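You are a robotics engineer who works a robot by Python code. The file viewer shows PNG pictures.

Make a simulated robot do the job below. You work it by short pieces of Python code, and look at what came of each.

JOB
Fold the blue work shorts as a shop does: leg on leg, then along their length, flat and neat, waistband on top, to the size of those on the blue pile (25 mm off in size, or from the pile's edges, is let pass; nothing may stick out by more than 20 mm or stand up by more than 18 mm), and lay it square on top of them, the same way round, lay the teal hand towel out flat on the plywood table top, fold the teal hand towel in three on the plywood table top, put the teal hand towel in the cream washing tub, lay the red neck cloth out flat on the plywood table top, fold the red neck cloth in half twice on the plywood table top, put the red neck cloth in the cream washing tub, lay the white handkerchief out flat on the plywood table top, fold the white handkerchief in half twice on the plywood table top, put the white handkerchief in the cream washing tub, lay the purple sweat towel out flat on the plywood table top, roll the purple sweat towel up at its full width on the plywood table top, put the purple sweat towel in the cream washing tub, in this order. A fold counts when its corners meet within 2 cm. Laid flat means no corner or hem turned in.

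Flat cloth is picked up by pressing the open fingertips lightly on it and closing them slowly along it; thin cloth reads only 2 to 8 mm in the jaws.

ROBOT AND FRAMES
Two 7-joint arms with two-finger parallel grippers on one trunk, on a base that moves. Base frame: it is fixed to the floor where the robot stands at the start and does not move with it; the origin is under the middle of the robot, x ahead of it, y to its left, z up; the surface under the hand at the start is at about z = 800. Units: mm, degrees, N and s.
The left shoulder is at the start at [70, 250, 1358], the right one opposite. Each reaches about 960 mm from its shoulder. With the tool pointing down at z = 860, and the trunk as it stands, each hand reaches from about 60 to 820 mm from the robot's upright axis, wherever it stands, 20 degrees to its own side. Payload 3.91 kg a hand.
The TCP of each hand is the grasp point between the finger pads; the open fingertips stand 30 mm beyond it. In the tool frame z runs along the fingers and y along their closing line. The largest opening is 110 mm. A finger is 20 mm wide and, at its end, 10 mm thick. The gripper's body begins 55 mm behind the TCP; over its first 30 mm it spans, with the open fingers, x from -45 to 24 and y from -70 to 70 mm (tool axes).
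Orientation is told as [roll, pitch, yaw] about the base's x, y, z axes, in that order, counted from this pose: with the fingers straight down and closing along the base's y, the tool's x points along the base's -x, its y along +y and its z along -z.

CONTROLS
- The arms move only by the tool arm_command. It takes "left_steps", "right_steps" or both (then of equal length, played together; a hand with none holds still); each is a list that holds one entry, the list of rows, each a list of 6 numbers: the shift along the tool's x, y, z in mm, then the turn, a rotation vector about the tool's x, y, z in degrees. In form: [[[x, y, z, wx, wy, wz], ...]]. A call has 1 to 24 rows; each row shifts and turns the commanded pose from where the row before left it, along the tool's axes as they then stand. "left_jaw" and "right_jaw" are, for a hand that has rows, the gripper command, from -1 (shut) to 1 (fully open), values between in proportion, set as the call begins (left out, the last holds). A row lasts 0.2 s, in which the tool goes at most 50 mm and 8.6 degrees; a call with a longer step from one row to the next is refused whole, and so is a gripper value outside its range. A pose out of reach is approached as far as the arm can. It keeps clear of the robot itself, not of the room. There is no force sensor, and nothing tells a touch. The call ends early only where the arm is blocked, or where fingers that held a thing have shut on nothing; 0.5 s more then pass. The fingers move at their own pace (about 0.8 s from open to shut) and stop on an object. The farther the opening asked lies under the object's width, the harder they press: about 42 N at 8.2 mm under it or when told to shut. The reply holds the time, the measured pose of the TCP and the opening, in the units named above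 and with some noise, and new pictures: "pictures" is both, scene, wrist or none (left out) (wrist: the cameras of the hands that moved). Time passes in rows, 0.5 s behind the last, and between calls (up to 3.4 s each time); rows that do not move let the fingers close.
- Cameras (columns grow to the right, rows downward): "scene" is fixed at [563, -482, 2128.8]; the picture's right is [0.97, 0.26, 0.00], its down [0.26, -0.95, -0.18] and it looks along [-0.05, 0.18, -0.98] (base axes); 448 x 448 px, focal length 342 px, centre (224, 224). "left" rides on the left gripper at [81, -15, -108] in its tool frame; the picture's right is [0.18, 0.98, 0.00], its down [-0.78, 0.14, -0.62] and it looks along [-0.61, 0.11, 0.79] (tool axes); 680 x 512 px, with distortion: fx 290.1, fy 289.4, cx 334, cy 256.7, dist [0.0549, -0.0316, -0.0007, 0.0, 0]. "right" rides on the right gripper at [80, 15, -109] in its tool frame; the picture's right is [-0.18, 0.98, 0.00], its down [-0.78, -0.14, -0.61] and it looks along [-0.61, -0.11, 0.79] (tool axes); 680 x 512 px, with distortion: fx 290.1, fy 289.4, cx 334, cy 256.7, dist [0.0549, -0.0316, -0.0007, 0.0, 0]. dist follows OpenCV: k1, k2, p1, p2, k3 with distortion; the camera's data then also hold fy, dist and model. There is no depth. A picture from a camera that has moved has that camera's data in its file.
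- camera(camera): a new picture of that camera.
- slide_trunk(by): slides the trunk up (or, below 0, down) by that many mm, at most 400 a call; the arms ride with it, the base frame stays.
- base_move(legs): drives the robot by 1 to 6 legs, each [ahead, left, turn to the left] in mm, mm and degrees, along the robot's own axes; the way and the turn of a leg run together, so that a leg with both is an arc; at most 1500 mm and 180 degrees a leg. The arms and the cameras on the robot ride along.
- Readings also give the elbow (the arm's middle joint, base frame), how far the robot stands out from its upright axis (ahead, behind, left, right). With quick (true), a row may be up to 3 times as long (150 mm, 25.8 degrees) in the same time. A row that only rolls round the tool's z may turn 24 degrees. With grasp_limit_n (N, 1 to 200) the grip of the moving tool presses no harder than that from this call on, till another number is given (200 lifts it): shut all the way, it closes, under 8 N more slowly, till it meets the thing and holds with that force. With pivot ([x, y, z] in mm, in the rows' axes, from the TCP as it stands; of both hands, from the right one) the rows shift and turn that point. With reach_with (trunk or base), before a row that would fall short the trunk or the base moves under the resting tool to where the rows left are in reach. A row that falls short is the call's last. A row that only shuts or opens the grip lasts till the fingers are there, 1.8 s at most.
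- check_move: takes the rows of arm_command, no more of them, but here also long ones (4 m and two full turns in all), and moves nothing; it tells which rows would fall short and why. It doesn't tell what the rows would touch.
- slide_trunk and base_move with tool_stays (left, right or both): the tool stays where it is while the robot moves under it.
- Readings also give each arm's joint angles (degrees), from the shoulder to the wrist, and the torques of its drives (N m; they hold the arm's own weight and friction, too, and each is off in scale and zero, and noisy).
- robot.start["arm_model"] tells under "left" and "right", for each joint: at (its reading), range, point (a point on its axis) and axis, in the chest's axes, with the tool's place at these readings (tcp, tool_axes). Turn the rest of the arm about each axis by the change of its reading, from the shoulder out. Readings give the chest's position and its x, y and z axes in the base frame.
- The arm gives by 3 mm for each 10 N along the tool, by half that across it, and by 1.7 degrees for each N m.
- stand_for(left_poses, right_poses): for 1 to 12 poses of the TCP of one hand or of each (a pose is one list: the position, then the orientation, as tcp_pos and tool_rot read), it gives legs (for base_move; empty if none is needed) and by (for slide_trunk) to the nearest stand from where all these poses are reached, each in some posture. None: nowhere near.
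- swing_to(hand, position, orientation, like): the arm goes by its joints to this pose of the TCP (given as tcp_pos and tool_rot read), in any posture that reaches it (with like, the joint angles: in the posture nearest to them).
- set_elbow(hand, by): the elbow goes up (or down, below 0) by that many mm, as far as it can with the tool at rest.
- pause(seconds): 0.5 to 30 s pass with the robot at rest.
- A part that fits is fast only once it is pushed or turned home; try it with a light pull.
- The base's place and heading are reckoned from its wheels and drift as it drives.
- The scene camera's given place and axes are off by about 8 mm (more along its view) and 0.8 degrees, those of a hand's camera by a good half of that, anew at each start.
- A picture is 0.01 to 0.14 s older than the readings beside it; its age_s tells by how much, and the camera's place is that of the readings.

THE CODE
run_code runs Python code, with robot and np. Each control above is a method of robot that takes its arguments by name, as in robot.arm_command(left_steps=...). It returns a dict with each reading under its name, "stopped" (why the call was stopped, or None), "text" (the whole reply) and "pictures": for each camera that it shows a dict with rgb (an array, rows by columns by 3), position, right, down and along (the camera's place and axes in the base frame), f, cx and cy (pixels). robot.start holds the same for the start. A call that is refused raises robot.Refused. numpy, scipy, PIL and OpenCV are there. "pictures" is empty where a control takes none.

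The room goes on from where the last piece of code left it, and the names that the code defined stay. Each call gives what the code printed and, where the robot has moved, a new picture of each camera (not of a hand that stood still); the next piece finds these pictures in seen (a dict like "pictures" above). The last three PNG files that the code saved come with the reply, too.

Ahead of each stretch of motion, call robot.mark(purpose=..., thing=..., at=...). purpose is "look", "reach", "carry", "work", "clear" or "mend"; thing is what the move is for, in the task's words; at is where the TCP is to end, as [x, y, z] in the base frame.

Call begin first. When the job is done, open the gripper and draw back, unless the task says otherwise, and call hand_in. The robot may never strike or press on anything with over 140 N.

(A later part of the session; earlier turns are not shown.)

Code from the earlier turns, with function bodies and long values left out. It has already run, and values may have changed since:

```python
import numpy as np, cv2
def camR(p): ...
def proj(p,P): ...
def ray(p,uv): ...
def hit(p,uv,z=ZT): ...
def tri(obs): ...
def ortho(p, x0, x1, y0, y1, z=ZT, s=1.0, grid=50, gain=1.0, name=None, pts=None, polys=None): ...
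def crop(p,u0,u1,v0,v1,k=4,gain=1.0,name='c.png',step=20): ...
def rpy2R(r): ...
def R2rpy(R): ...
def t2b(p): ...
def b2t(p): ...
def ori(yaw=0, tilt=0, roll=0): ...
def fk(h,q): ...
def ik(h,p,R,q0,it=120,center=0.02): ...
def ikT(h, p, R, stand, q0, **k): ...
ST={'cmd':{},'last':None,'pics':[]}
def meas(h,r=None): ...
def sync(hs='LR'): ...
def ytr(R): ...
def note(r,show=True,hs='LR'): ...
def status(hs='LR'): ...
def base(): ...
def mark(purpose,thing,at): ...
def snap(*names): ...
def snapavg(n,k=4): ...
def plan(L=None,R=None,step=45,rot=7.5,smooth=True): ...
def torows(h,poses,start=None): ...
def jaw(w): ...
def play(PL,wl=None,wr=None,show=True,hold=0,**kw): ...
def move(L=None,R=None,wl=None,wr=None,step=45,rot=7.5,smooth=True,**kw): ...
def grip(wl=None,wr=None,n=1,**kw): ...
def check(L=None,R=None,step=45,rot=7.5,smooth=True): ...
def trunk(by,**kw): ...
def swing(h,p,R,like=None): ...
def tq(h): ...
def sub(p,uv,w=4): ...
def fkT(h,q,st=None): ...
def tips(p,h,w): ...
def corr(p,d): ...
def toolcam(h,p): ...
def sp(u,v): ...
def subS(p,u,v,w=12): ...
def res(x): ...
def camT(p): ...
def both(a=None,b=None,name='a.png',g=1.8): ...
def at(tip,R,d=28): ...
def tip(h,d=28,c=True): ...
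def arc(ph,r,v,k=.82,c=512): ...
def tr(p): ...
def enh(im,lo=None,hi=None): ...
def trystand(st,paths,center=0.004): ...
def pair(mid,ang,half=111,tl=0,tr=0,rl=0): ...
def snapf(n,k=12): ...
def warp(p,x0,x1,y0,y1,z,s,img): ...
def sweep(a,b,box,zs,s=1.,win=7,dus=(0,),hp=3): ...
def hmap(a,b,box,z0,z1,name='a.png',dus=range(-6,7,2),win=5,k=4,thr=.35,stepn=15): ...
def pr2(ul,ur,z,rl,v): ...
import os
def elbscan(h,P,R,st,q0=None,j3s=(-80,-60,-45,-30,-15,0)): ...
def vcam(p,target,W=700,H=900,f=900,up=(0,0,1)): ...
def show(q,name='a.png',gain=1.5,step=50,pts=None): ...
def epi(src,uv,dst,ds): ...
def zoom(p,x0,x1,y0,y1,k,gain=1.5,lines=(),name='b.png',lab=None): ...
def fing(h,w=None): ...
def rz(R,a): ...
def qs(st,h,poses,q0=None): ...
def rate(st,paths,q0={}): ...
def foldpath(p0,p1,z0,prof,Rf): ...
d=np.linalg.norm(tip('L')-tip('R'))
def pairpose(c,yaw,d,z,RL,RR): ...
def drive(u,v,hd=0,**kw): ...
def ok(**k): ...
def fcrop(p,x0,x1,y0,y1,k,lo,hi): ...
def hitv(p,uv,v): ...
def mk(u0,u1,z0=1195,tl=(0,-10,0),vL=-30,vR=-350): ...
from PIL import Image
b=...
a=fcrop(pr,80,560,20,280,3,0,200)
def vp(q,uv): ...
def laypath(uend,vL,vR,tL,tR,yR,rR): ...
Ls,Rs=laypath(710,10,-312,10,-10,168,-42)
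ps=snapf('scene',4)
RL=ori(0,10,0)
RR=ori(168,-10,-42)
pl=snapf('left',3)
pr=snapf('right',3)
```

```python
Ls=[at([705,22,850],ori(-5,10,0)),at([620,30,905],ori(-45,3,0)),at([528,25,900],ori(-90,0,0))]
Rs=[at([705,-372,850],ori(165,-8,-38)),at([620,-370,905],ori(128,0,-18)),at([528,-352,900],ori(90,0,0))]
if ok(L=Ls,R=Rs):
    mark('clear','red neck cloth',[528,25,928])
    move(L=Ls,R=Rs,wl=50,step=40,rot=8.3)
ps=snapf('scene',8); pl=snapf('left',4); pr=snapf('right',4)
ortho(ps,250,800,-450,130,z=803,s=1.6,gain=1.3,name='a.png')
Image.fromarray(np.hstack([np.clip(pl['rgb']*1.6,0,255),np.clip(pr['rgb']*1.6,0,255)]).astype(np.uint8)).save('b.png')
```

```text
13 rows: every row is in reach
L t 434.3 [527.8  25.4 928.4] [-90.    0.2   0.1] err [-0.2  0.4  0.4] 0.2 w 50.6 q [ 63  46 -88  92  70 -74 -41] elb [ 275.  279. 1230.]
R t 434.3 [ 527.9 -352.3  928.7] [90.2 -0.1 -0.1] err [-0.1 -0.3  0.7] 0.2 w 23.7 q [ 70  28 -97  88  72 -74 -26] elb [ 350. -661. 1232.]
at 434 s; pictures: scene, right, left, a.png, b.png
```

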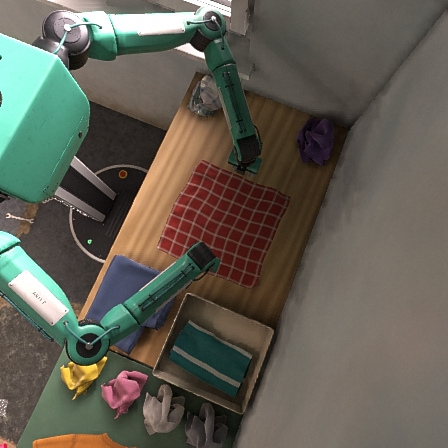

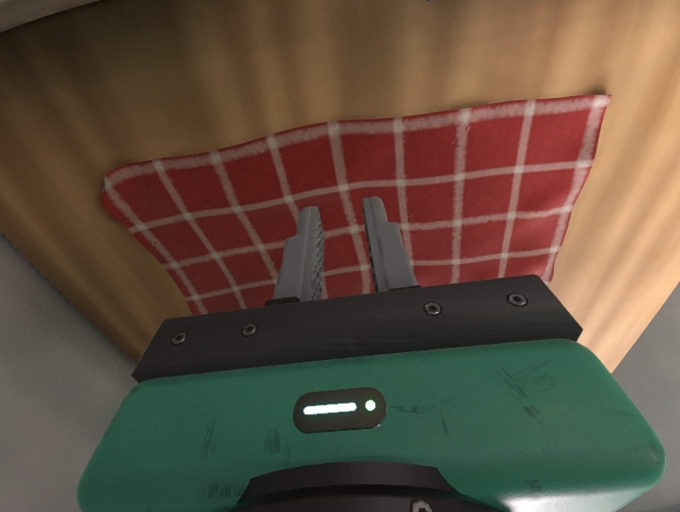

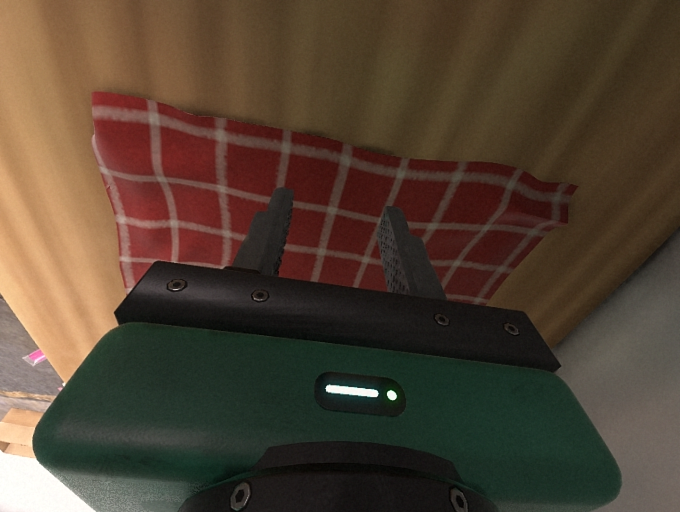

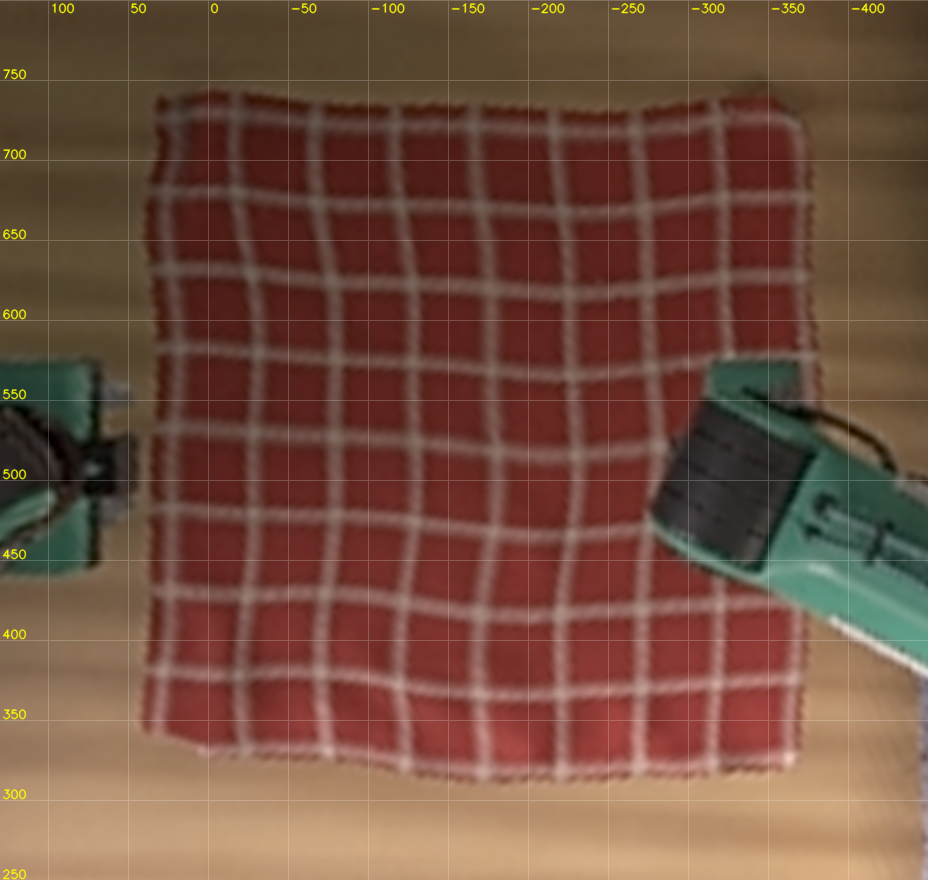

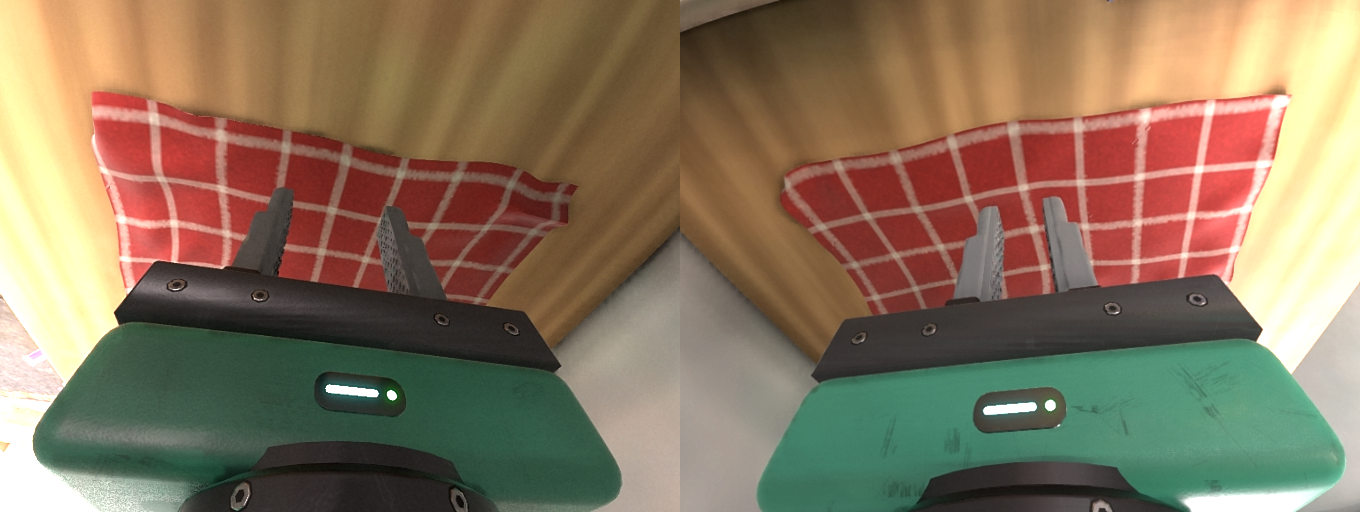

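```python
pl=snapf('left',10); pr=snapf('right',10)
ST['pics']['red_flat']=(ps,pl,pr)
def o2(p,u0,u1,v0,v1,s=5,gain=1.5,z=804):
    ortho(p,u0,u1,v0,v1,z=z,s=s,gain=gain,grid=20,name='t.png'); return np.array(Image.open('t.png').convert('RGB'))
A=np.vstack([np.hstack([o2(pl,660,780,-60,80),o2(pr,660,780,-410,-270)]),np.hstack([o2(pl,300,420,-60,80),o2(pr,300,420,-410,-270)])])
Image.fromarray(A).save('a.png')
def cr(p,x0,x1,y0,y1,k=6,g=1.5): return np.array(Image.fromarray(np.clip(p['rgb']*g,0,255).astype(np.uint8)[y0:y1,x0:x1]).resize(((x1-x0)*k,(y1-y0)*k),Image.LANCZOS))
Image.fromarray(np.hstack([cr(pl,70,190,75,225),cr(pr,85,205,130,280)])).save('b.png')
import os; os.remove('t.png')
```

```text
Traceback (most recent call last):
  File "code183", line 2, in <module>
    ST['pics']['red_flat']=(ps,pl,pr)
    ~~~~~~~~~~^^^^^^^^^^^^
TypeError: list indices must be integers or slices, not str
at 434 s; pictures: none, as the robot has not moved
```

```python
KEEP={'red_flat':(ps,pl,pr)}
import os
def o2(p,u0,u1,v0,v1,s=5,gain=1.5,z=804,grid=20,pts=None):
    r=ortho(p,u0,u1,v0,v1,z=z,s=s,gain=gain,grid=grid,name='a.png',pts=pts); return np.array(Image.open('a.png').convert('RGB'))
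A=np.vstack([np.hstack([o2(pl,660,780,-60,80),o2(pr,660,780,-410,-270)]),np.hstack([o2(pl,300,420,-60,80),o2(pr,300,420,-410,-270)])])
Image.fromarray(A).save('a.png')
def cr(p,x0,x1,y0,y1,k=6,g=1.5): return np.array(Image.fromarray(np.clip(p['rgb']*g,0,255).astype(np.uint8)[y0:y1,x0:x1]).resize(((x1-x0)*k,(y1-y0)*k),Image.LANCZOS))
Image.fromarray(np.hstack([cr(pl,70,190,75,225),cr(pr,85,205,130,280)])).save('b.png')
```

```text
at 434 s; pictures: a.png, b.png
```

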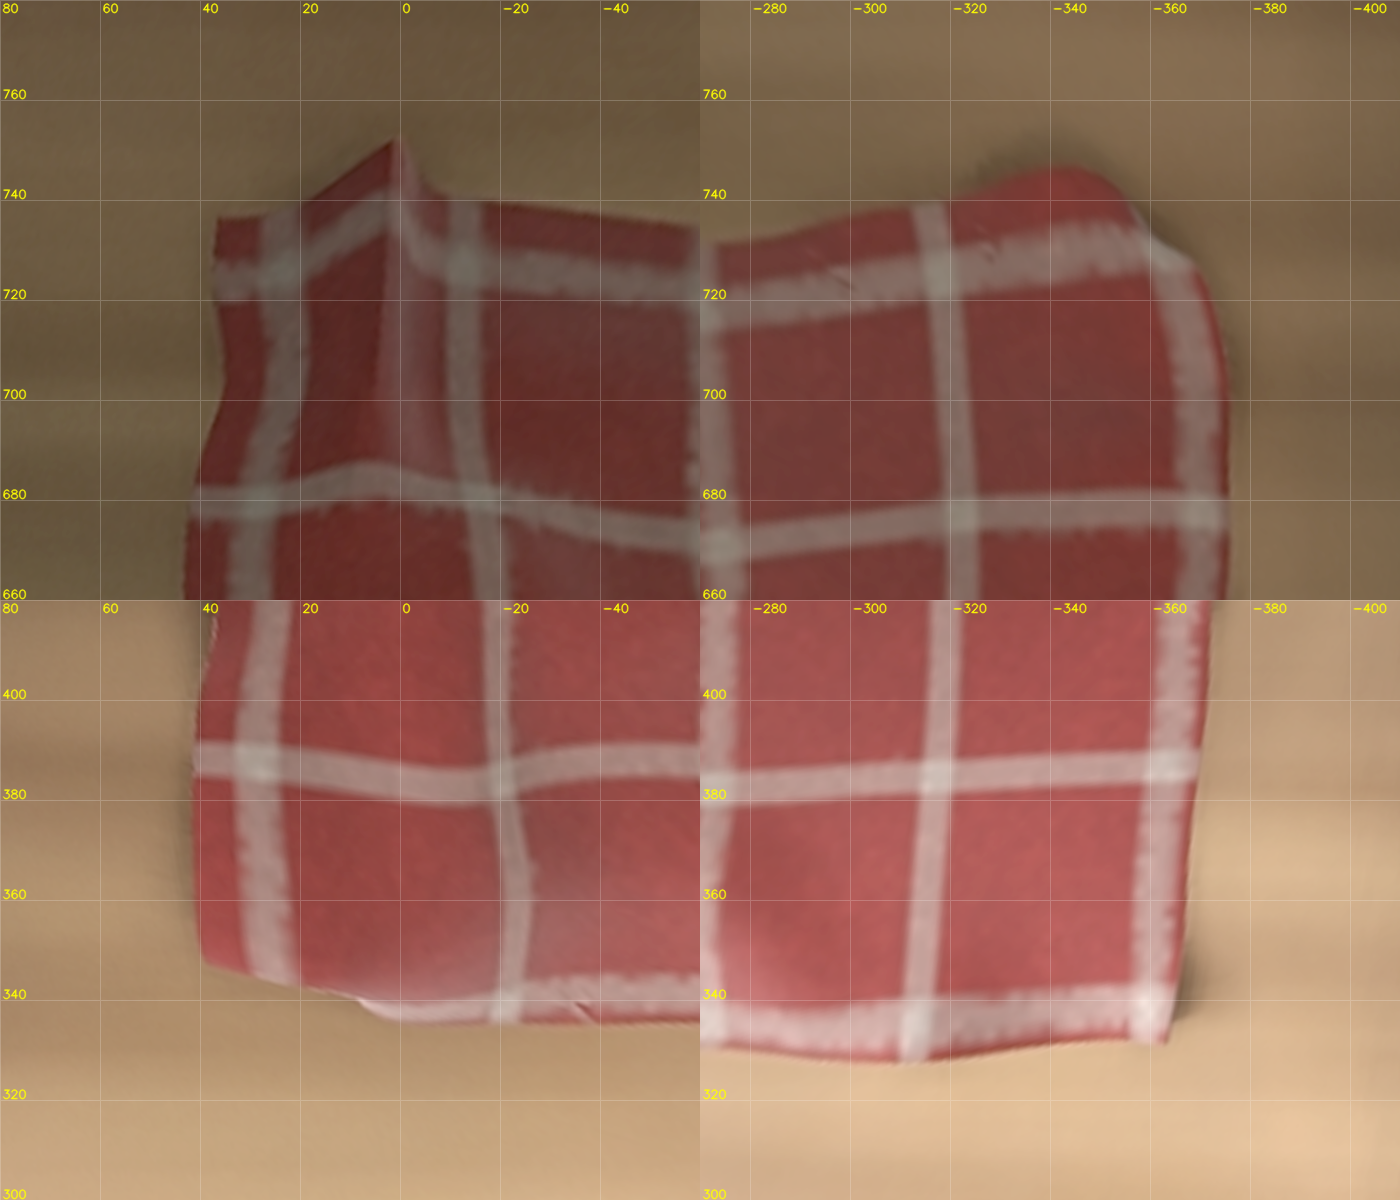

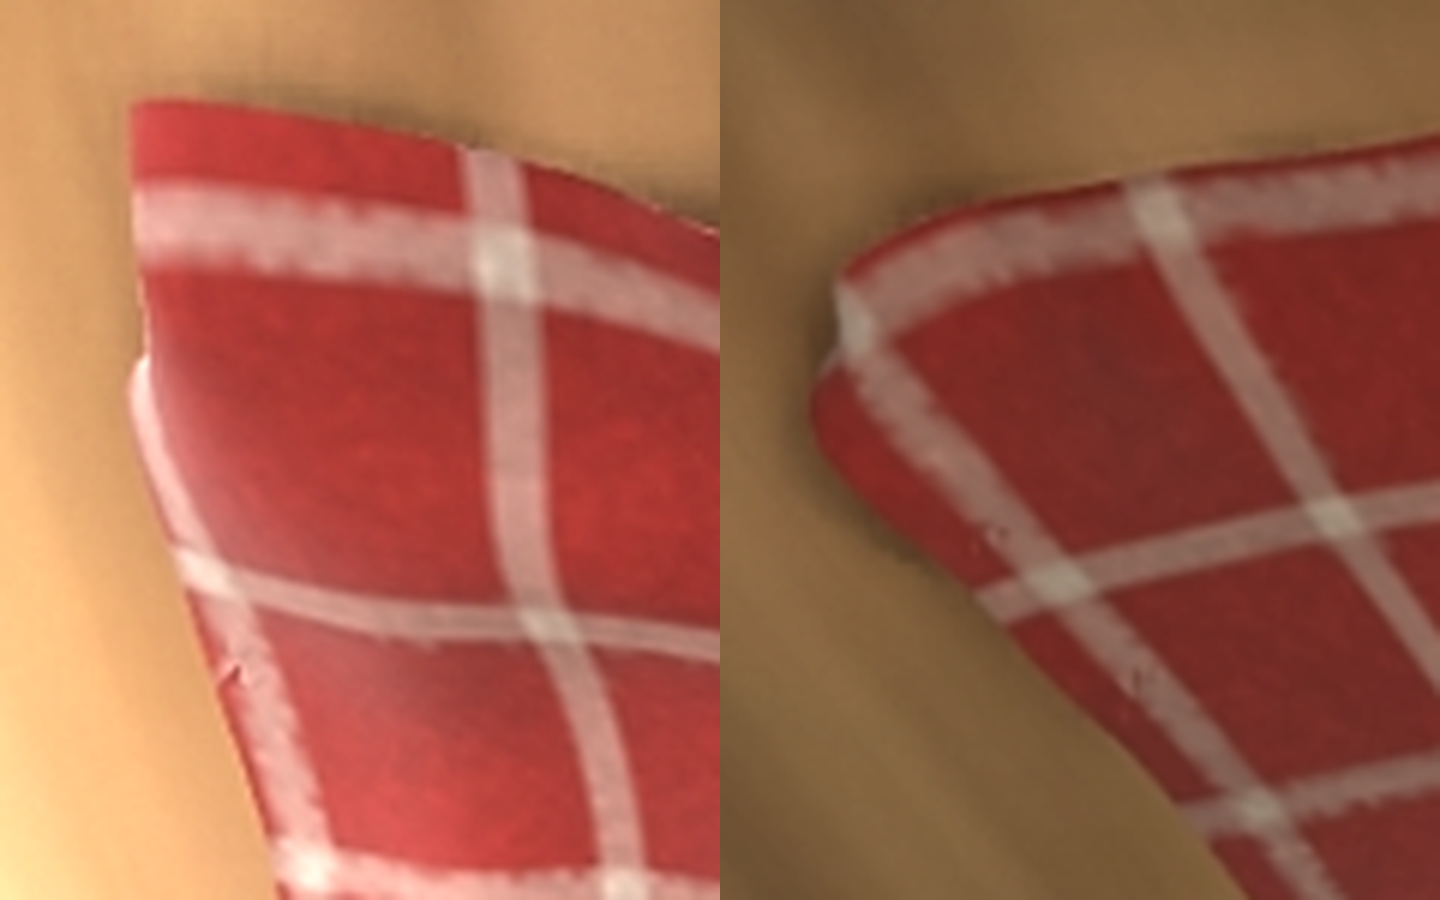

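```python
print(len(ST['pics']))
for e in ST['pics'][-14:]:
    if isinstance(e,(tuple,list)): print([ (x if not isinstance(x,dict) else list(x.keys())[:4]) for x in e])
    else: print({k:(type(v) if k=='rgb' else v if not isinstance(v,dict) else list(v.keys())) for k,v in e.items()})
```

```text
: 0.035, 'rgb': <class 'numpy.ndarray'>, 'raw': ['position', 'right', 'down', 'along'], 'f32': array([[[146.4, 135.2, 125.5],
        [141.1, 130.6, 120.5],
        [140.2, 130.2, 120.6],
        ...,
        [ 82.1,  78.2,  73.6],
        [ 81. ,  77.2,  72.4],
        [ 80.6,  76.1,  71.6]],

       [[142.5, 130.9, 121.8],
        [140.9, 130.2, 120.9],
        [140.5, 130.4, 120.9],
        ...,
        [ 77.5,  74.1,  69.1],
        [ 77. ,  73.5,  68.4],
        [ 74.9,  71.5,  66.5]],

       [[143.9, 132.2, 123.1],
        [141.8, 130.6, 121.9],
        [140.8, 130.1, 121. ],
        ...,
        [ 77. ,  73.8,  69.2],
        [ 76.5,  72.8,  68.1],
        [ 75.1,  72. ,  67.4]],

       ...,

       [[215.6,  76.5,  98.4],
        [229.5,  86.8, 112.9],
        [253.5, 101.2, 134.1],
        ...,
        [110.8, 106.1,  98.6],
        [110.6, 105.8,  98.8],
        [111.1, 106.8,  99.2]],

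       [[246.1,  93.9, 132. ],
        [255. , 105.6, 144.8],
        [255. , 122.6, 163.2],
        ...,
        [110.9, 105.9,  98.8],
        [111. , 106.2,  99. ],
        [111.5, 106.6,  99.1]],

       [[255. , 118.5, 160.5],
        [255. , 113.2, 155. ],
        [255. , 106.1, 148.4],
        ...,
        [111.5, 106.8,  99.6],
        [110.8, 106.5,  99.4],
        [111.2, 107.1,  99.4]]], shape=(448, 448, 3), dtype=float32), 'name': 'scene', 't': 434.3}
{'position': array([ 511.9,  107.4, 1042.7]), 'right': array([ 1. ,  0.2, -0. ]), 'down': array([ 0.1, -0.8,  0.6]), 'along': array([ 0.1, -0.6, -0.8]), 'f': 290.1, 'cx': 334.0, 'cy': 256.7, 'fy': 289.4, 'dist': array([ 0.1, -0. , -0. ,  0. ,  0. ]), 'model': 'radial', 'age_s': 0.024, 'rgb': <class 'numpy.ndarray'>, 'raw': ['position', 'right', 'down', 'along'], 'f32': array([[[189.2, 145.2,  99.2],
        [187.8, 142.8,  98.5],
        [187.5, 143.5,  98.8],
        ...,
        [ 64.2,  52. ,  31.2],
        [ 67.2,  54.8,  33.8],
        [ 67.2,  55.2,  34. ]],

       [[189.2, 146. , 100.5],
        [187.5, 143. ,  98. ],
        [187.2, 142.8,  98. ],
        ...,
        [ 65. ,  52.2,  32.2],
        [ 66.5,  53.8,  33. ],
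        [ 65.5,  52.2,  31.5]],

       [[187.8, 144.5, 100.2],
        [187.8, 143.2,  98.2],
        [187.8, 143. ,  99.5],
        ...,
        [ 64.2,  51.5,  31.8],
        [ 66.5,  53.5,  32.8],
        [ 66.2,  52.8,  32. ]],

       ...,

       [[252. , 247. , 245.5],
        [253.8, 249.2, 248. ],
        [254. , 249.2, 247.8],
        ...,
        [121.2, 109. , 100.8],
        [121.8, 110.5, 102.2],
        [121. , 109.2, 101.2]],

       [[250.8, 243. , 242.5],
        [252.2, 246.2, 245.2],
        [252. , 246.2, 244.5],
        ...,
        [119.5, 107.5,  99.5],
        [119.2, 107.8,  99.8],
        [119.8, 108.2, 100.2]],

       [[248.2, 238.5, 238.8],
        [249. , 240.5, 240.2],
        [250.2, 242.5, 241.8],
        ...,
        [120. , 108.2,  99.2],
        [120.5, 108.5, 100. ],
        [120. , 108.5, 100.2]]], shape=(512, 680, 3), dtype=float32), 'name': 'left', 't': 434.3}
{'position': array([ 518. , -433.8, 1042.3]), 'right': array([-1. ,  0.2, -0. ]), 'down': array([0.1, 0.8, 0.6]), 'along': array([ 0.1,  0.6, -0.8]), 'f': 290.1, 'cx': 334.0, 'cy': 256.7, 'fy': 289.4, 'dist': array([ 0.1, -0. , -0. ,  0. ,  0. ]), 'model': 'radial', 'age_s': 0.039, 'rgb': <class 'numpy.ndarray'>, 'raw': ['position', 'right', 'down', 'along'], 'f32': array([[[103.8,  91.2,  77.2],
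        [ 98.5,  86.2,  72.2],
        [ 93. ,  81.2,  68.5],
        ...,
        [187.2, 145. , 103.5],
        [183.2, 140.8, 100. ],
        [182.8, 140. ,  99.2]],

       [[ 91.5,  80.2,  66.2],
        [ 85.8,  74.5,  61.8],
        [ 82. ,  71. ,  58.8],
        ...,
        [187.8, 144.8, 103.2],
        [185.5, 142.5, 101. ],
        [185.2, 142.2, 100.5]],

       [[ 82.2,  71. ,  58.5],
        [ 80. ,  68.8,  56.5],
        [ 78.8,  68. ,  56. ],
        ...,
        [188.2, 145.2, 103.8],
        [185.8, 143.2, 101.2],
        [185.2, 142. , 100.2]],

       ...,

       [[108. , 101.2,  96. ],
        [108. , 100.8,  95.5],
        [108. , 100.2,  95.5],
        ...,
        [ 87.8,  87.2,  84.8],
        [ 86.5,  85.8,  83.5],
        [ 85.5,  84.2,  82. ]],

       [[107.2, 100.8,  95.5],
        [106.8, 100. ,  94.8],
        [107.5, 100.5,  95.5],
        ...,
        [ 84.2,  83.8,  81.8],
        [ 82.8,  81.8,  79.5],
        [ 79.5,  79. ,  76.5]],

       [[107.5, 100.5,  96. ],
        [106.5, 100. ,  95. ],
        [106.2,  99.8,  95. ],
        ...,
        [ 81.8,  80.5,  78.5],
        [ 81.2,  80.8,  78.2],
        [ 79.2,  78.5,  76. ]]], shape=(512, 680, 3), dtype=float32), 'name': 'right', 't': 434.3}
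{'position': array([ 511.9,  107.4, 1042.7]), 'right': array([ 1. ,  0.2, -0. ]), 'down': array([ 0.1, -0.8,  0.6]), 'along': array([ 0.1, -0.6, -0.8]), 'f': 290.1, 'cx': 334.0, 'cy': 256.7, 'fy': 289.4, 'dist': array([ 0.1, -0. , -0. ,  0. ,  0. ]), 'model': 'radial', 'age_s': 0.024, 'rgb': <class 'numpy.ndarray'>, 'raw': ['position', 'right', 'down', 'along'], 'f32': array([[[178.6, 136.5,  93. ],
        [177.3, 134.7,  92.5],
        [177.5, 135.2,  93.5],
        ...,
        [ 62.7,  50. ,  31.5],
        [ 62.3,  49.7,  30.7],
        [ 62.3,  49.7,  30.3]],

       [[178. , 136.4,  93.2],
        [177.2, 134.9,  92.9],
        [178.2, 136.1,  93.9],
        ...,
        [ 62.2,  49.6,  30.3],
        [ 62.4,  50.6,  30.8],
        [ 62. ,  49.5,  30.6]],

       [[177.8, 136. ,  93.2],
        [178.2, 135.5,  93.2],
        [176.6, 134.6,  91.9],
        ...,
        [ 60.7,  48.5,  29.1],
        [ 62.1,  49.6,  30.4],
        [ 61.9,  49.3,  30.1]],

       ...,

       [[245.4, 235.7, 234.4],
        [247. , 238. , 236.6],
        [247.7, 239.6, 237.4],
        ...,
        [114.3, 102.9,  94.9],
        [115.5, 104.1,  95.8],
        [115.4, 103.8,  96.3]],

       [[242.9, 232.3, 230.4],
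        [244.3, 233.5, 231.8],
        [244.7, 234.6, 233. ],
        ...,
        [113.9, 103. ,  94.8],
        [114.4, 103.3,  95.1],
        [114.8, 103.5,  95.8]],

       [[239.9, 227.2, 225.9],
        [241.4, 229.2, 228.7],
        [242.1, 230.1, 229.4],
        ...,
        [112.6, 101.6,  94.1],
        [113.1, 102.2,  94.4],
        [113.1, 101.8,  94.2]]], shape=(512, 680, 3), dtype=float32), 'name': 'left', 't': 434.3}
{'position': array([ 518. , -433.8, 1042.3]), 'right': array([-1. ,  0.2, -0. ]), 'down': array([0.1, 0.8, 0.6]), 'along': array([ 0.1,  0.6, -0.8]), 'f': 290.1, 'cx': 334.0, 'cy': 256.7, 'fy': 289.4, 'dist': array([ 0.1, -0. , -0. ,  0. ,  0. ]), 'model': 'radial', 'age_s': 0.039, 'rgb': <class 'numpy.ndarray'>, 'raw': ['position', 'right', 'down', 'along'], 'f32': array([[[102.9,  90.5,  76.4],
        [ 97.8,  85.2,  72. ],
        [ 92.9,  81.3,  68. ],
        ...,
        [187.5, 145.4, 103. ],
        [184.7, 142.4, 100.7],
        [183.7, 140.8,  99.7]],

       [[ 93. ,  81. ,  67.9],
        [ 86.1,  74.5,  61.4],
        [ 82.7,  72. ,  59. ],
        ...,
        [187.8, 145.5, 103.6],
        [185.6, 143. , 101.8],
        [185. , 141.8, 100.7]],

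       [[ 82.6,  71.3,  59. ],
        [ 79.8,  68.9,  56.5],
        [ 79.5,  68.7,  56.5],
        ...,
        [188.5, 145.6, 103.7],
        [186.3, 143.4, 101.7],
        [185.3, 141.8, 100.7]],

       ...,

       [[107.8, 101. ,  96.4],
        [108.3, 101.3,  97.1],
        [108.5, 101.4,  97.1],
        ...,
        [ 87.6,  86.6,  84.5],
        [ 86.9,  86.2,  83.9],
        [ 86.1,  84.9,  82.4]],

       [[107.2, 101. ,  96.3],
        [108.3, 101.6,  96.9],
        [107.6, 101.2,  96.2],
        ...,
        [ 85.1,  84.2,  82. ],
        [ 83.4,  82.5,  80.1],
        [ 80.6,  79.7,  77.3]],

       [[107.3, 101. ,  96.2],
        [107.4, 100.8,  96.4],
        [107.2, 100.8,  95.9],
        ...,
        [ 81.9,  81.1,  78.6],
        [ 81.5,  81.1,  78.6],
        [ 79.6,  79.2,  76.3]]], shape=(512, 680, 3), dtype=float32), 'name': 'right', 't': 434.3}
at 434 s; pictures: none, as the robot has not moved
```

```python
def old(name,t):
    c=[e for e in ST['pics'] if e.get('name')==name]
    e=min(c[::-1],key=lambda e:abs(e['t']-t)); return e
print([(e['name'],e['t']) for e in ST['pics'][-40:]])
a=old('left',423); b=old('right',423); c=old('right',417.8); d=old('right',428)
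Image.fromarray(np.vstack([np.hstack([cr(a,315,385,60,120,10,1.3),cr(b,490,560,15,75,10,1.3)]),np.hstack([cr(d,300,400,160,246,7,2.2)[:600],cr(old('right',430.7),300,400,160,246,7,2.2)[:600]])])).save('a.png')
```

```text
[('scene', 393.6), ('right', 393.6), ('scene', 393.6), ('right', 400.3), ('scene', 400.3), ('right', 402.7), ('right', 403.6), ('scene', 403.6), ('left', 407.1), ('right', 407.1), ('scene', 407.1), ('scene', 411.2), ('left', 411.2), ('right', 411.2), ('left', 413.2), ('scene', 413.2), ('left', 415.5), ('scene', 415.5), ('left', 415.5), ('right', 415.5), ('left', 417.8), ('scene', 417.8), ('left', 417.8), ('right', 417.8), ('scene', 421.6), ('left', 421.6), ('right', 421.6), ('scene', 421.6), ('left', 421.6), ('right', 421.6), ('scene', 428.1), ('left', 428.1), ('right', 428.1), ('left', 430.7), ('right', 430.7), ('scene', 434.3), ('left', 434.3), ('right', 434.3), ('left', 434.3), ('right', 434.3)]
Traceback (most recent call last):
  File "code186", line 5, in <module>
    a=old('left',423); b=old('right',423); c=old('right',417.8); d=old('right',428)
  File "code186", line 3, in old
    e=min(c[::-1],key=lambda e:abs(e['t']-t)); return e
  File "code186", line 3, in <lambda>
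    e=min(c[::-1],key=lambda e:abs(e['t']-t)); return e
                                   ~~~~~~^~
TypeError: unsupported operand type(s) for -: 'NoneType' and 'int'
at 434 s; pictures: none, as the robot has not moved
```

```python
def old(name,t):
    c=[e for e in ST['pics'] if e.get('name')==name and e.get('t') is not None]
    return min(c[::-1],key=lambda e:abs(e['t']-t))
a=old('left',423); b=old('right',423); d=old('right',428)
Image.fromarray(np.vstack([np.hstack([cr(a,315,385,60,120,10,1.3),cr(b,490,560,15,75,10,1.3)]),np.hstack([cr(d,300,400,160,246,7,2.2)[:600],cr(old('right',430.7),300,400,160,246,7,2.2)[:600]])])).save('a.png')
```

```text
at 434 s; pictures: a.png
```

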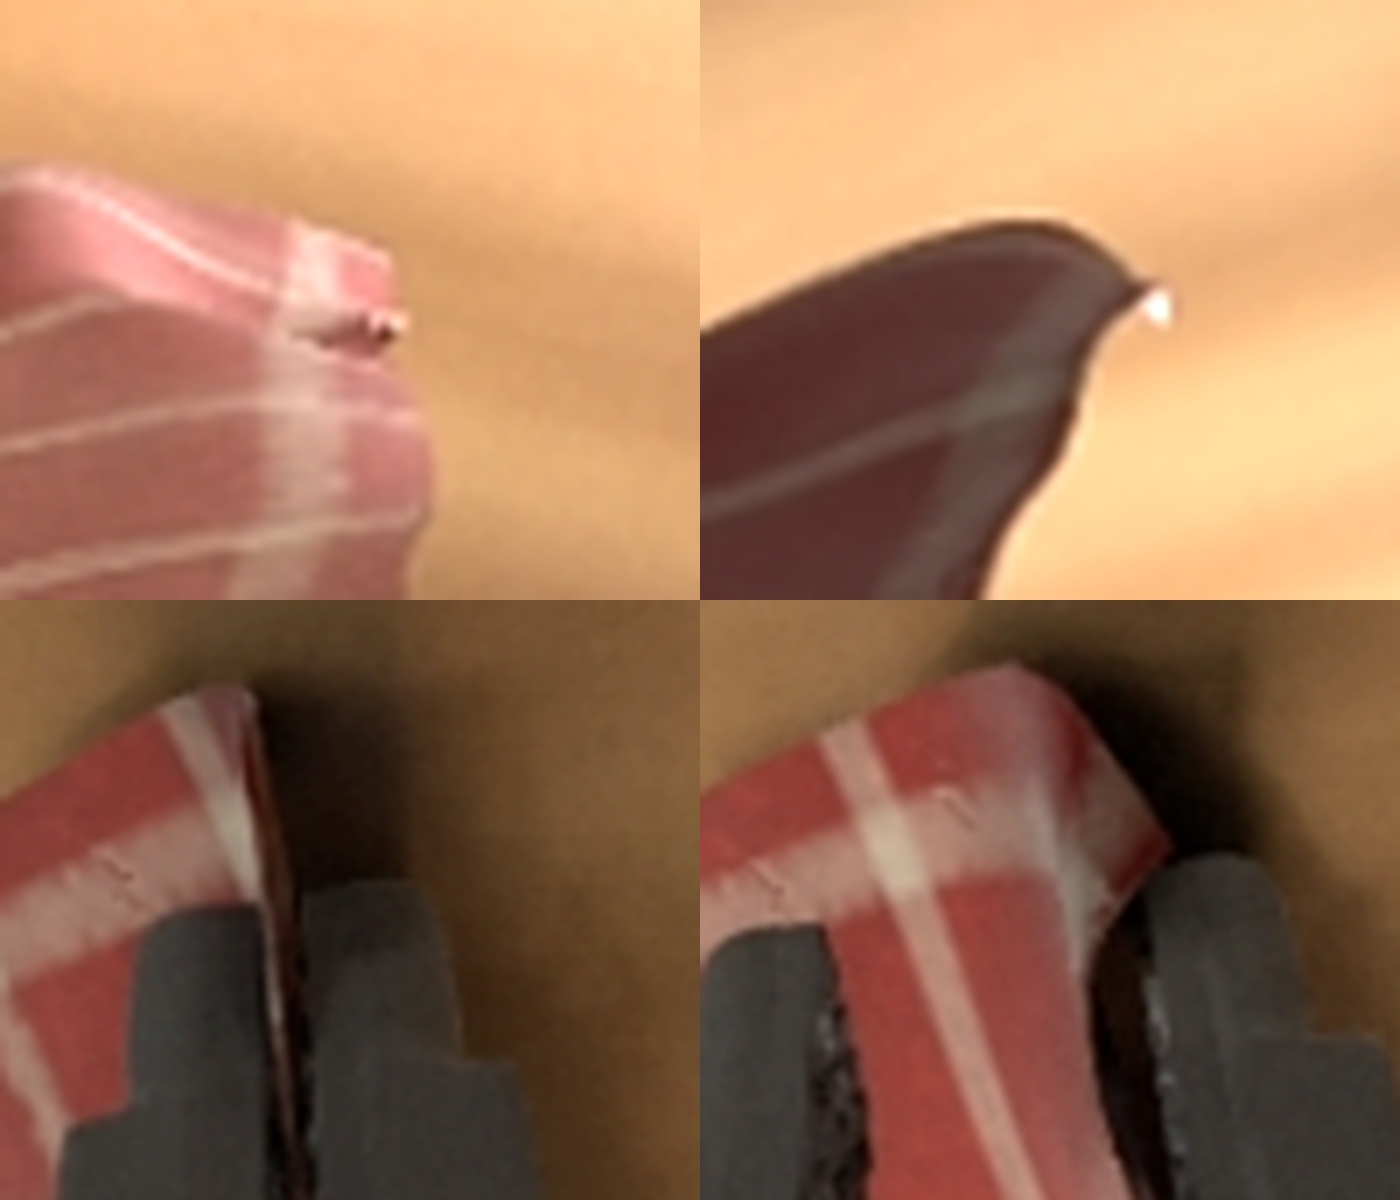

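```python
Ls=[at([400,30,890],ori(-50,15,0)),at([305,32,835],ori(-15,30,0))]
if ok(L=Ls):
    mark('mend','red neck cloth',[305,32,860])
    move(L=Ls,wl=60,step=40,rot=8.3)
pl=snapf('left',10)
Image.fromarray(cr(pl,220,470,110,290,5,1.2)).save('a.png')
```

```text
11 rows: every row is in reach
L t 436.9 [291.9  35.7 860.9] [-15.2  30.1   0. ] err [0.5 0.1 1.7] 0.2 w 59.5 q [ 19  67 -79 126   1 -52  72] elb [  74.  366. 1196.]
at 437 s; pictures: scene, left, a.png
```

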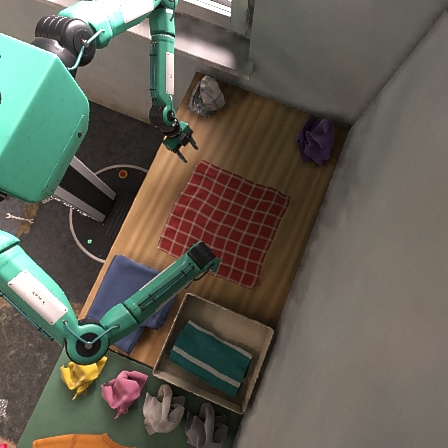

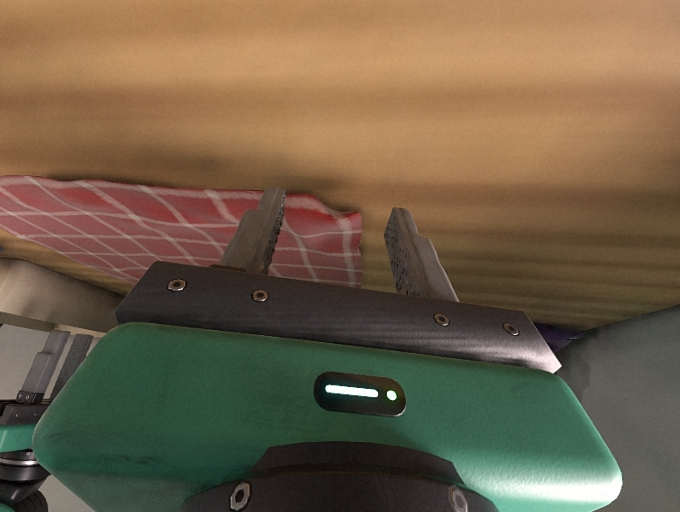

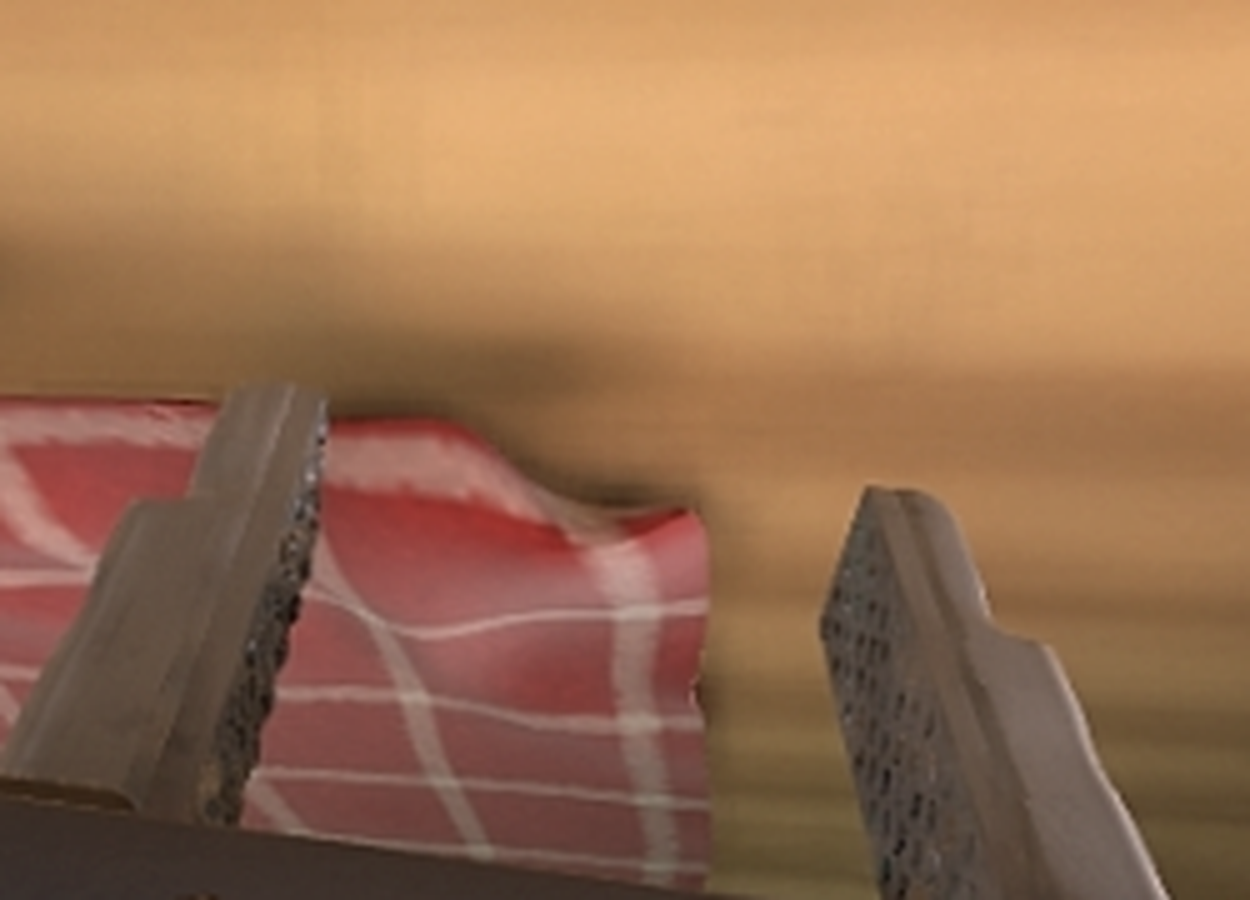

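```python
r0=old('right',434.3); l0=pl
note(robot.pause(seconds=5),False)
pr=snapf('right',10); pl=snapf('left',10)
Image.fromarray(np.vstack([np.hstack([cr(r0,85,185,145,225,7),cr(pr,85,185,145,225,7)]),np.hstack([cr(l0,280,380,180,260,7,1.2),cr(pl,280,380,180,260,7,1.2)])])).save('a.png')
```

```text
at 442 s; pictures: scene, a.png
```

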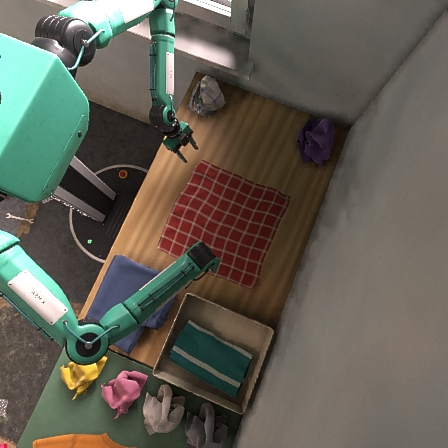

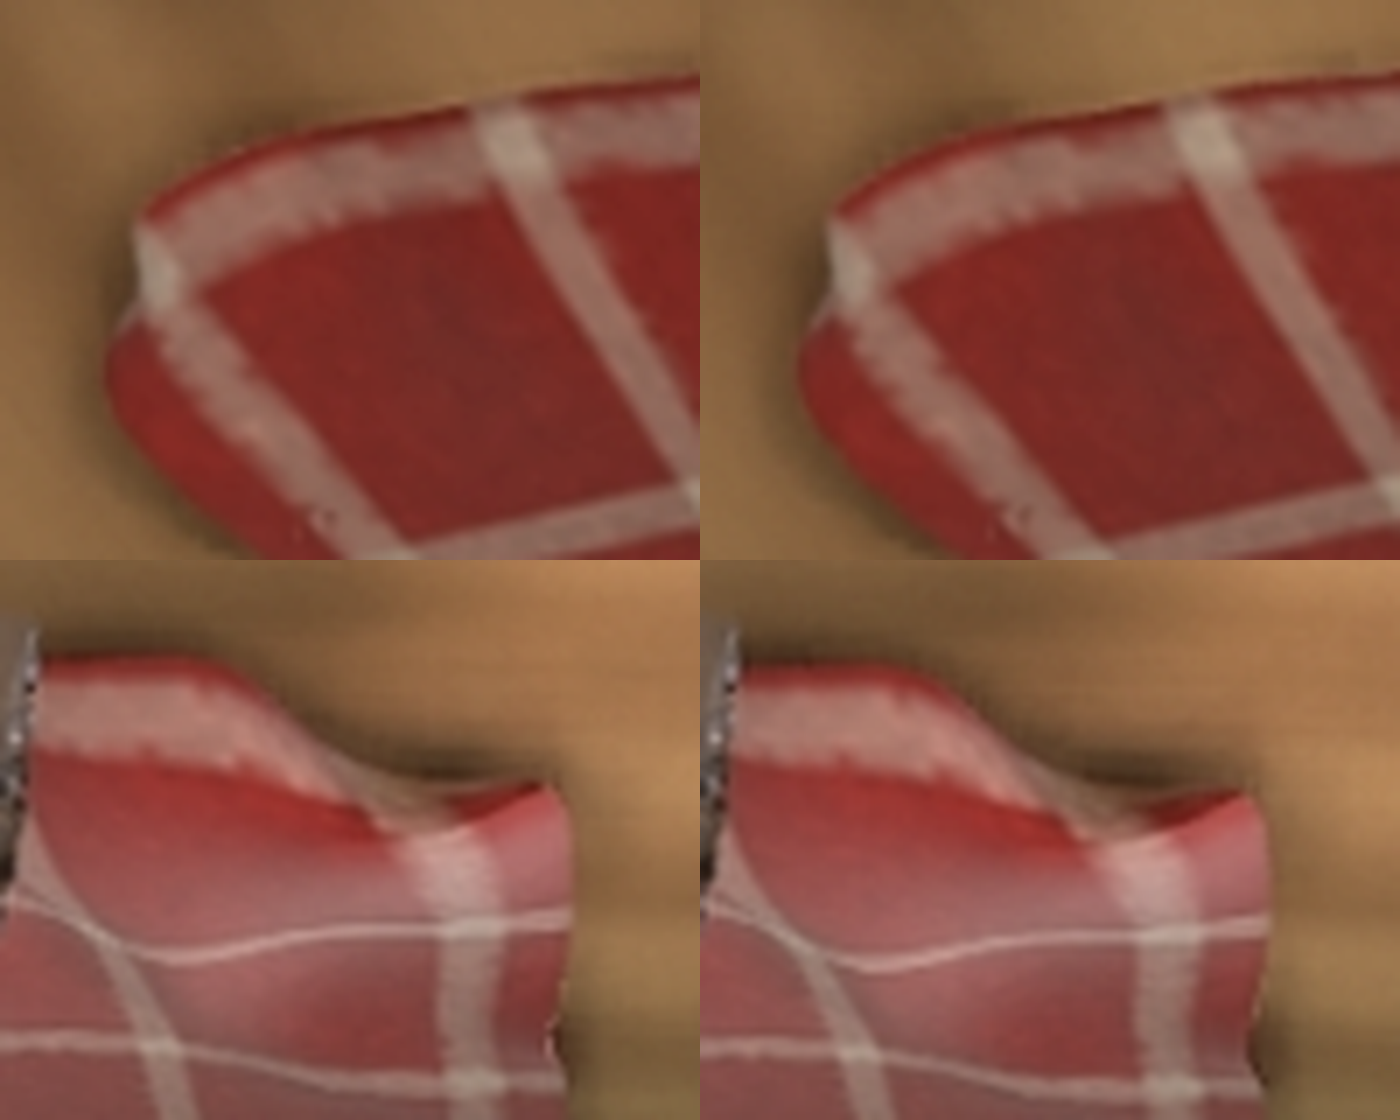

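```python
R0=ori(0,20,0)
mark('mend','red neck cloth',[349,-28,833])
move(L=[at([345,-20,828],ori(-3,22,0)),at([358,-28,815],R0),at([358,-28,806],R0)],wl=44,step=30)
play({'L':[at([358,-48,806],R0)]*4},wl=0,grasp_limit_n=30)
print(meas('L') if False else '')
move(L=[at([356,-46,822],ori(0,10,15)),at([355,-44,838],ori(0,-5,35))],step=20)
pl=snapf('left',6)
Image.fromarray(cr(pl,220,520,80,290,4,1.2)).save('a.png')
```

```text
L t 444.1 [348.8 -28.2 834.3] [ 0.1 20.   0.1] err [ 0.3 -0.2  2. ] 20.0 w 43.5 q [ 24  49 -74 116  17 -70  73] elb [ 133.  296. 1112.]
L t 445.4 [349.  -48.4 834. ] [-0.  20.2  0.2] err [ 0.6 -0.4  1.7] 20.2 w 3.8 q [ 24  46 -74 116  16 -73  74] elb [ 138.  282. 1100.]

L t 447.8 [348.6 -59.5 860.9] [-0.2 14.8 35. ] err [ 0.8 -0.   0.7] 19.9 w 1.9 q [  30   30  -79  109   10 -115   66] elb [ 195.  189. 1055.]
at 448 s; pictures: scene, left, a.png
```

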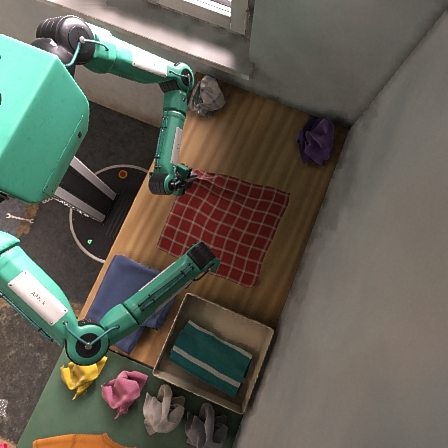

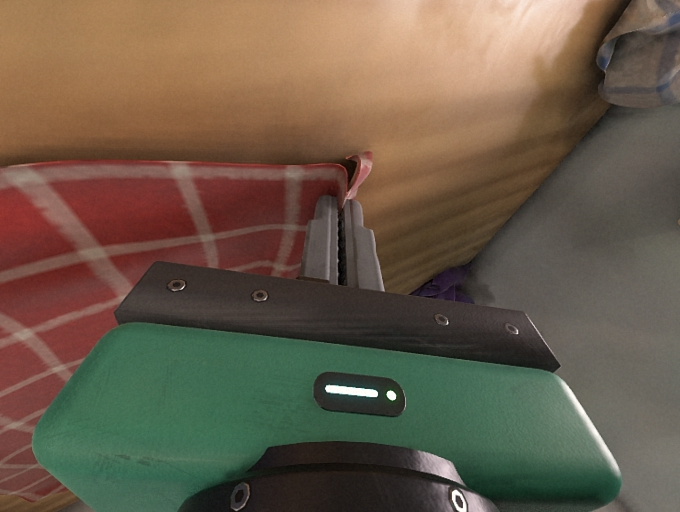

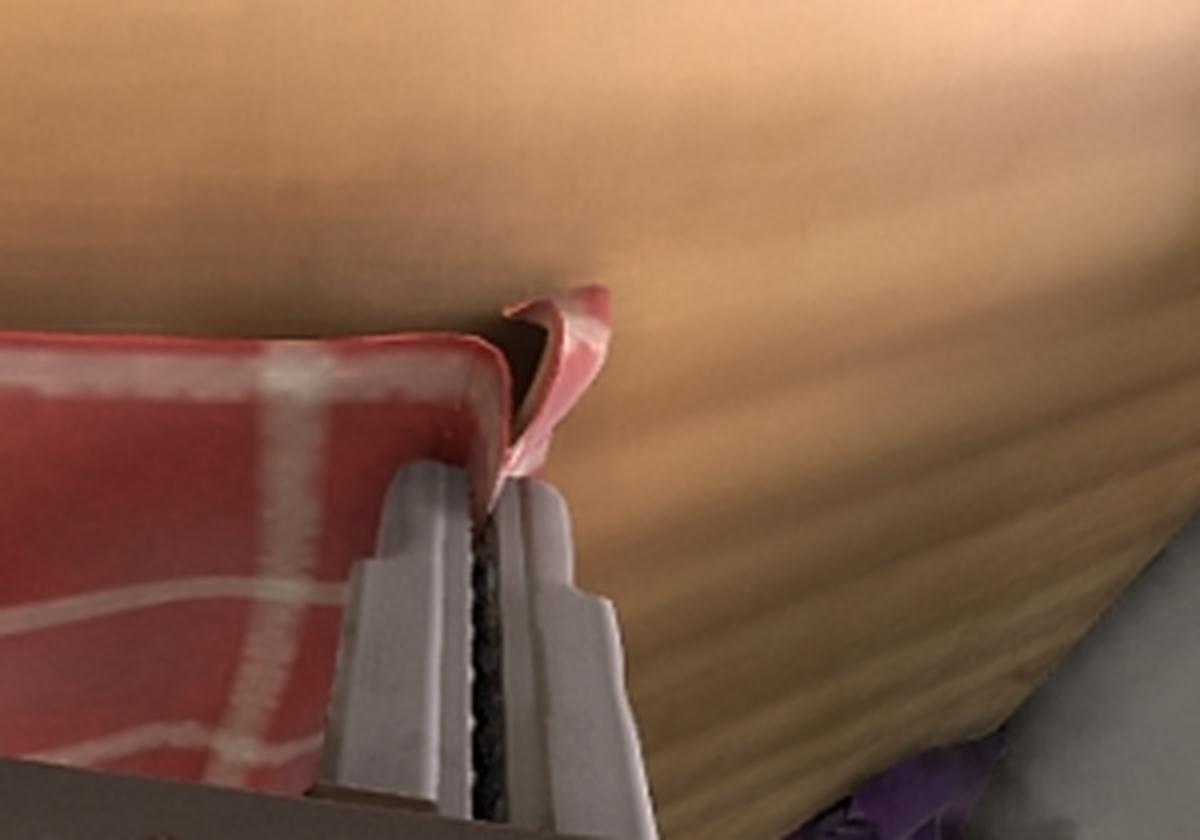

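```python
import types,builtins,dis
used=set()
def names(co):
    s={i.argval for i in dis.get_instructions(co) if i.opname=='LOAD_GLOBAL'}
    for c_ in co.co_consts:
        if isinstance(c_,types.CodeType): s|=names(c_)
    return s
G=globals()
fn={k:v for k,v in G.items() if isinstance(v,types.FunctionType)}
core=['move','play','grip','ortho','snapf','vcam','show','foldpath','ok','ori','at','tip','mark','fing','hit','tri','both','drive','trunk','status','meas','check','note','rate','trystand','rz','epi','zoom','hmap','base']
todo=list(core); seen_=set()
while todo:
    k=todo.pop()
    if k in seen_: continue
    seen_.add(k)
    if k in fn: todo+=list(names(fn[k].__code__))
print('vars',[k for k in seen_ if k in G and k not in fn and not isinstance(G[k],types.ModuleType)])
print('funcs',sorted(k for k in seen_ if k in fn))
print([k for k in fn if 'R0' in names(fn[k].__code__)])
R0=np.diag([-1.,1,-1])
print(np.round(ori(0,0,0),3)); status()
```

```text
vars ['AM', 'Rot', 'Slerp', 'HN', 'TB', 'PchipInterpolator', 'TH', 'CAL', 'TC', 'robot', 'ST', 'R0']
funcs ['_camT', 'at', 'b2t', 'base', 'both', 'camR', 'camT', 'check', 'corr', 'crop', 'drive', 'epi', 'fing', 'fk', 'foldpath', 'grip', 'hit', 'hmap', 'ik', 'ikT', 'jaw', 'mark', 'meas', 'move', 'note', 'ok', 'ori', 'ortho', 'plan', 'play', 'proj', 'qs', 'rate', 'ray', 'rpy2R', 'rz', 'show', 'snap', 'snapf', 'status', 'sweep', 'sync', 't2b', 'tip', 'torows', 'tri', 'trunk', 'trystand', 'vcam', 'warp', 'ytr', 'zoom']
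['rpy2R', 'R2rpy', 'ori', 'ytr']
[[-1.  0.  0.]
 [ 0.  1.  0.]
 [ 0.  0. -1.]]
L t 447.8 [348.6 -59.5 860.9] [-0.2 14.8 35. ] err [ 0.8 -0.   0.7] 0.2 w 1.9 q [  30   30  -79  109   10 -115   66] elb [ 195.  189. 1055.]
R t 447.8 [ 527.4 -352.5  928.9] [90.2 -0.1 -0.1] err [-0.6 -0.5  0.9] 0.2 w 23.7 q [ 70  28 -97  88  72 -73 -26] elb [ 350. -661. 1232.]
at 448 s; pictures: none, as the robot has not moved
```

```python
ps=snapf('scene',12); pl=snapf('left',12)
ortho(ps,280,520,-160,100,z=820,s=4,gain=1.3,grid=20,name='a.png')
Image.fromarray(cr(pl,315,395,135,215,11,1.2)).save('b.png')
print(tip('L'))
for t_,r_ in [(0,22),(-5,15),(5,28)]:
    print(t_,r_,ok(L=[at([352,-44,836],ori(0,t_,r_)),at([378,-44,816],ori(0,t_,r_))]))
```

```text
[355. -44. 838.]
4 rows: every row is in reach
0 22 True
5 rows: every row is in reach
-5 15 True
3 rows: every row is in reach
5 28 True
at 448 s; pictures: scene, a.png, b.png
```

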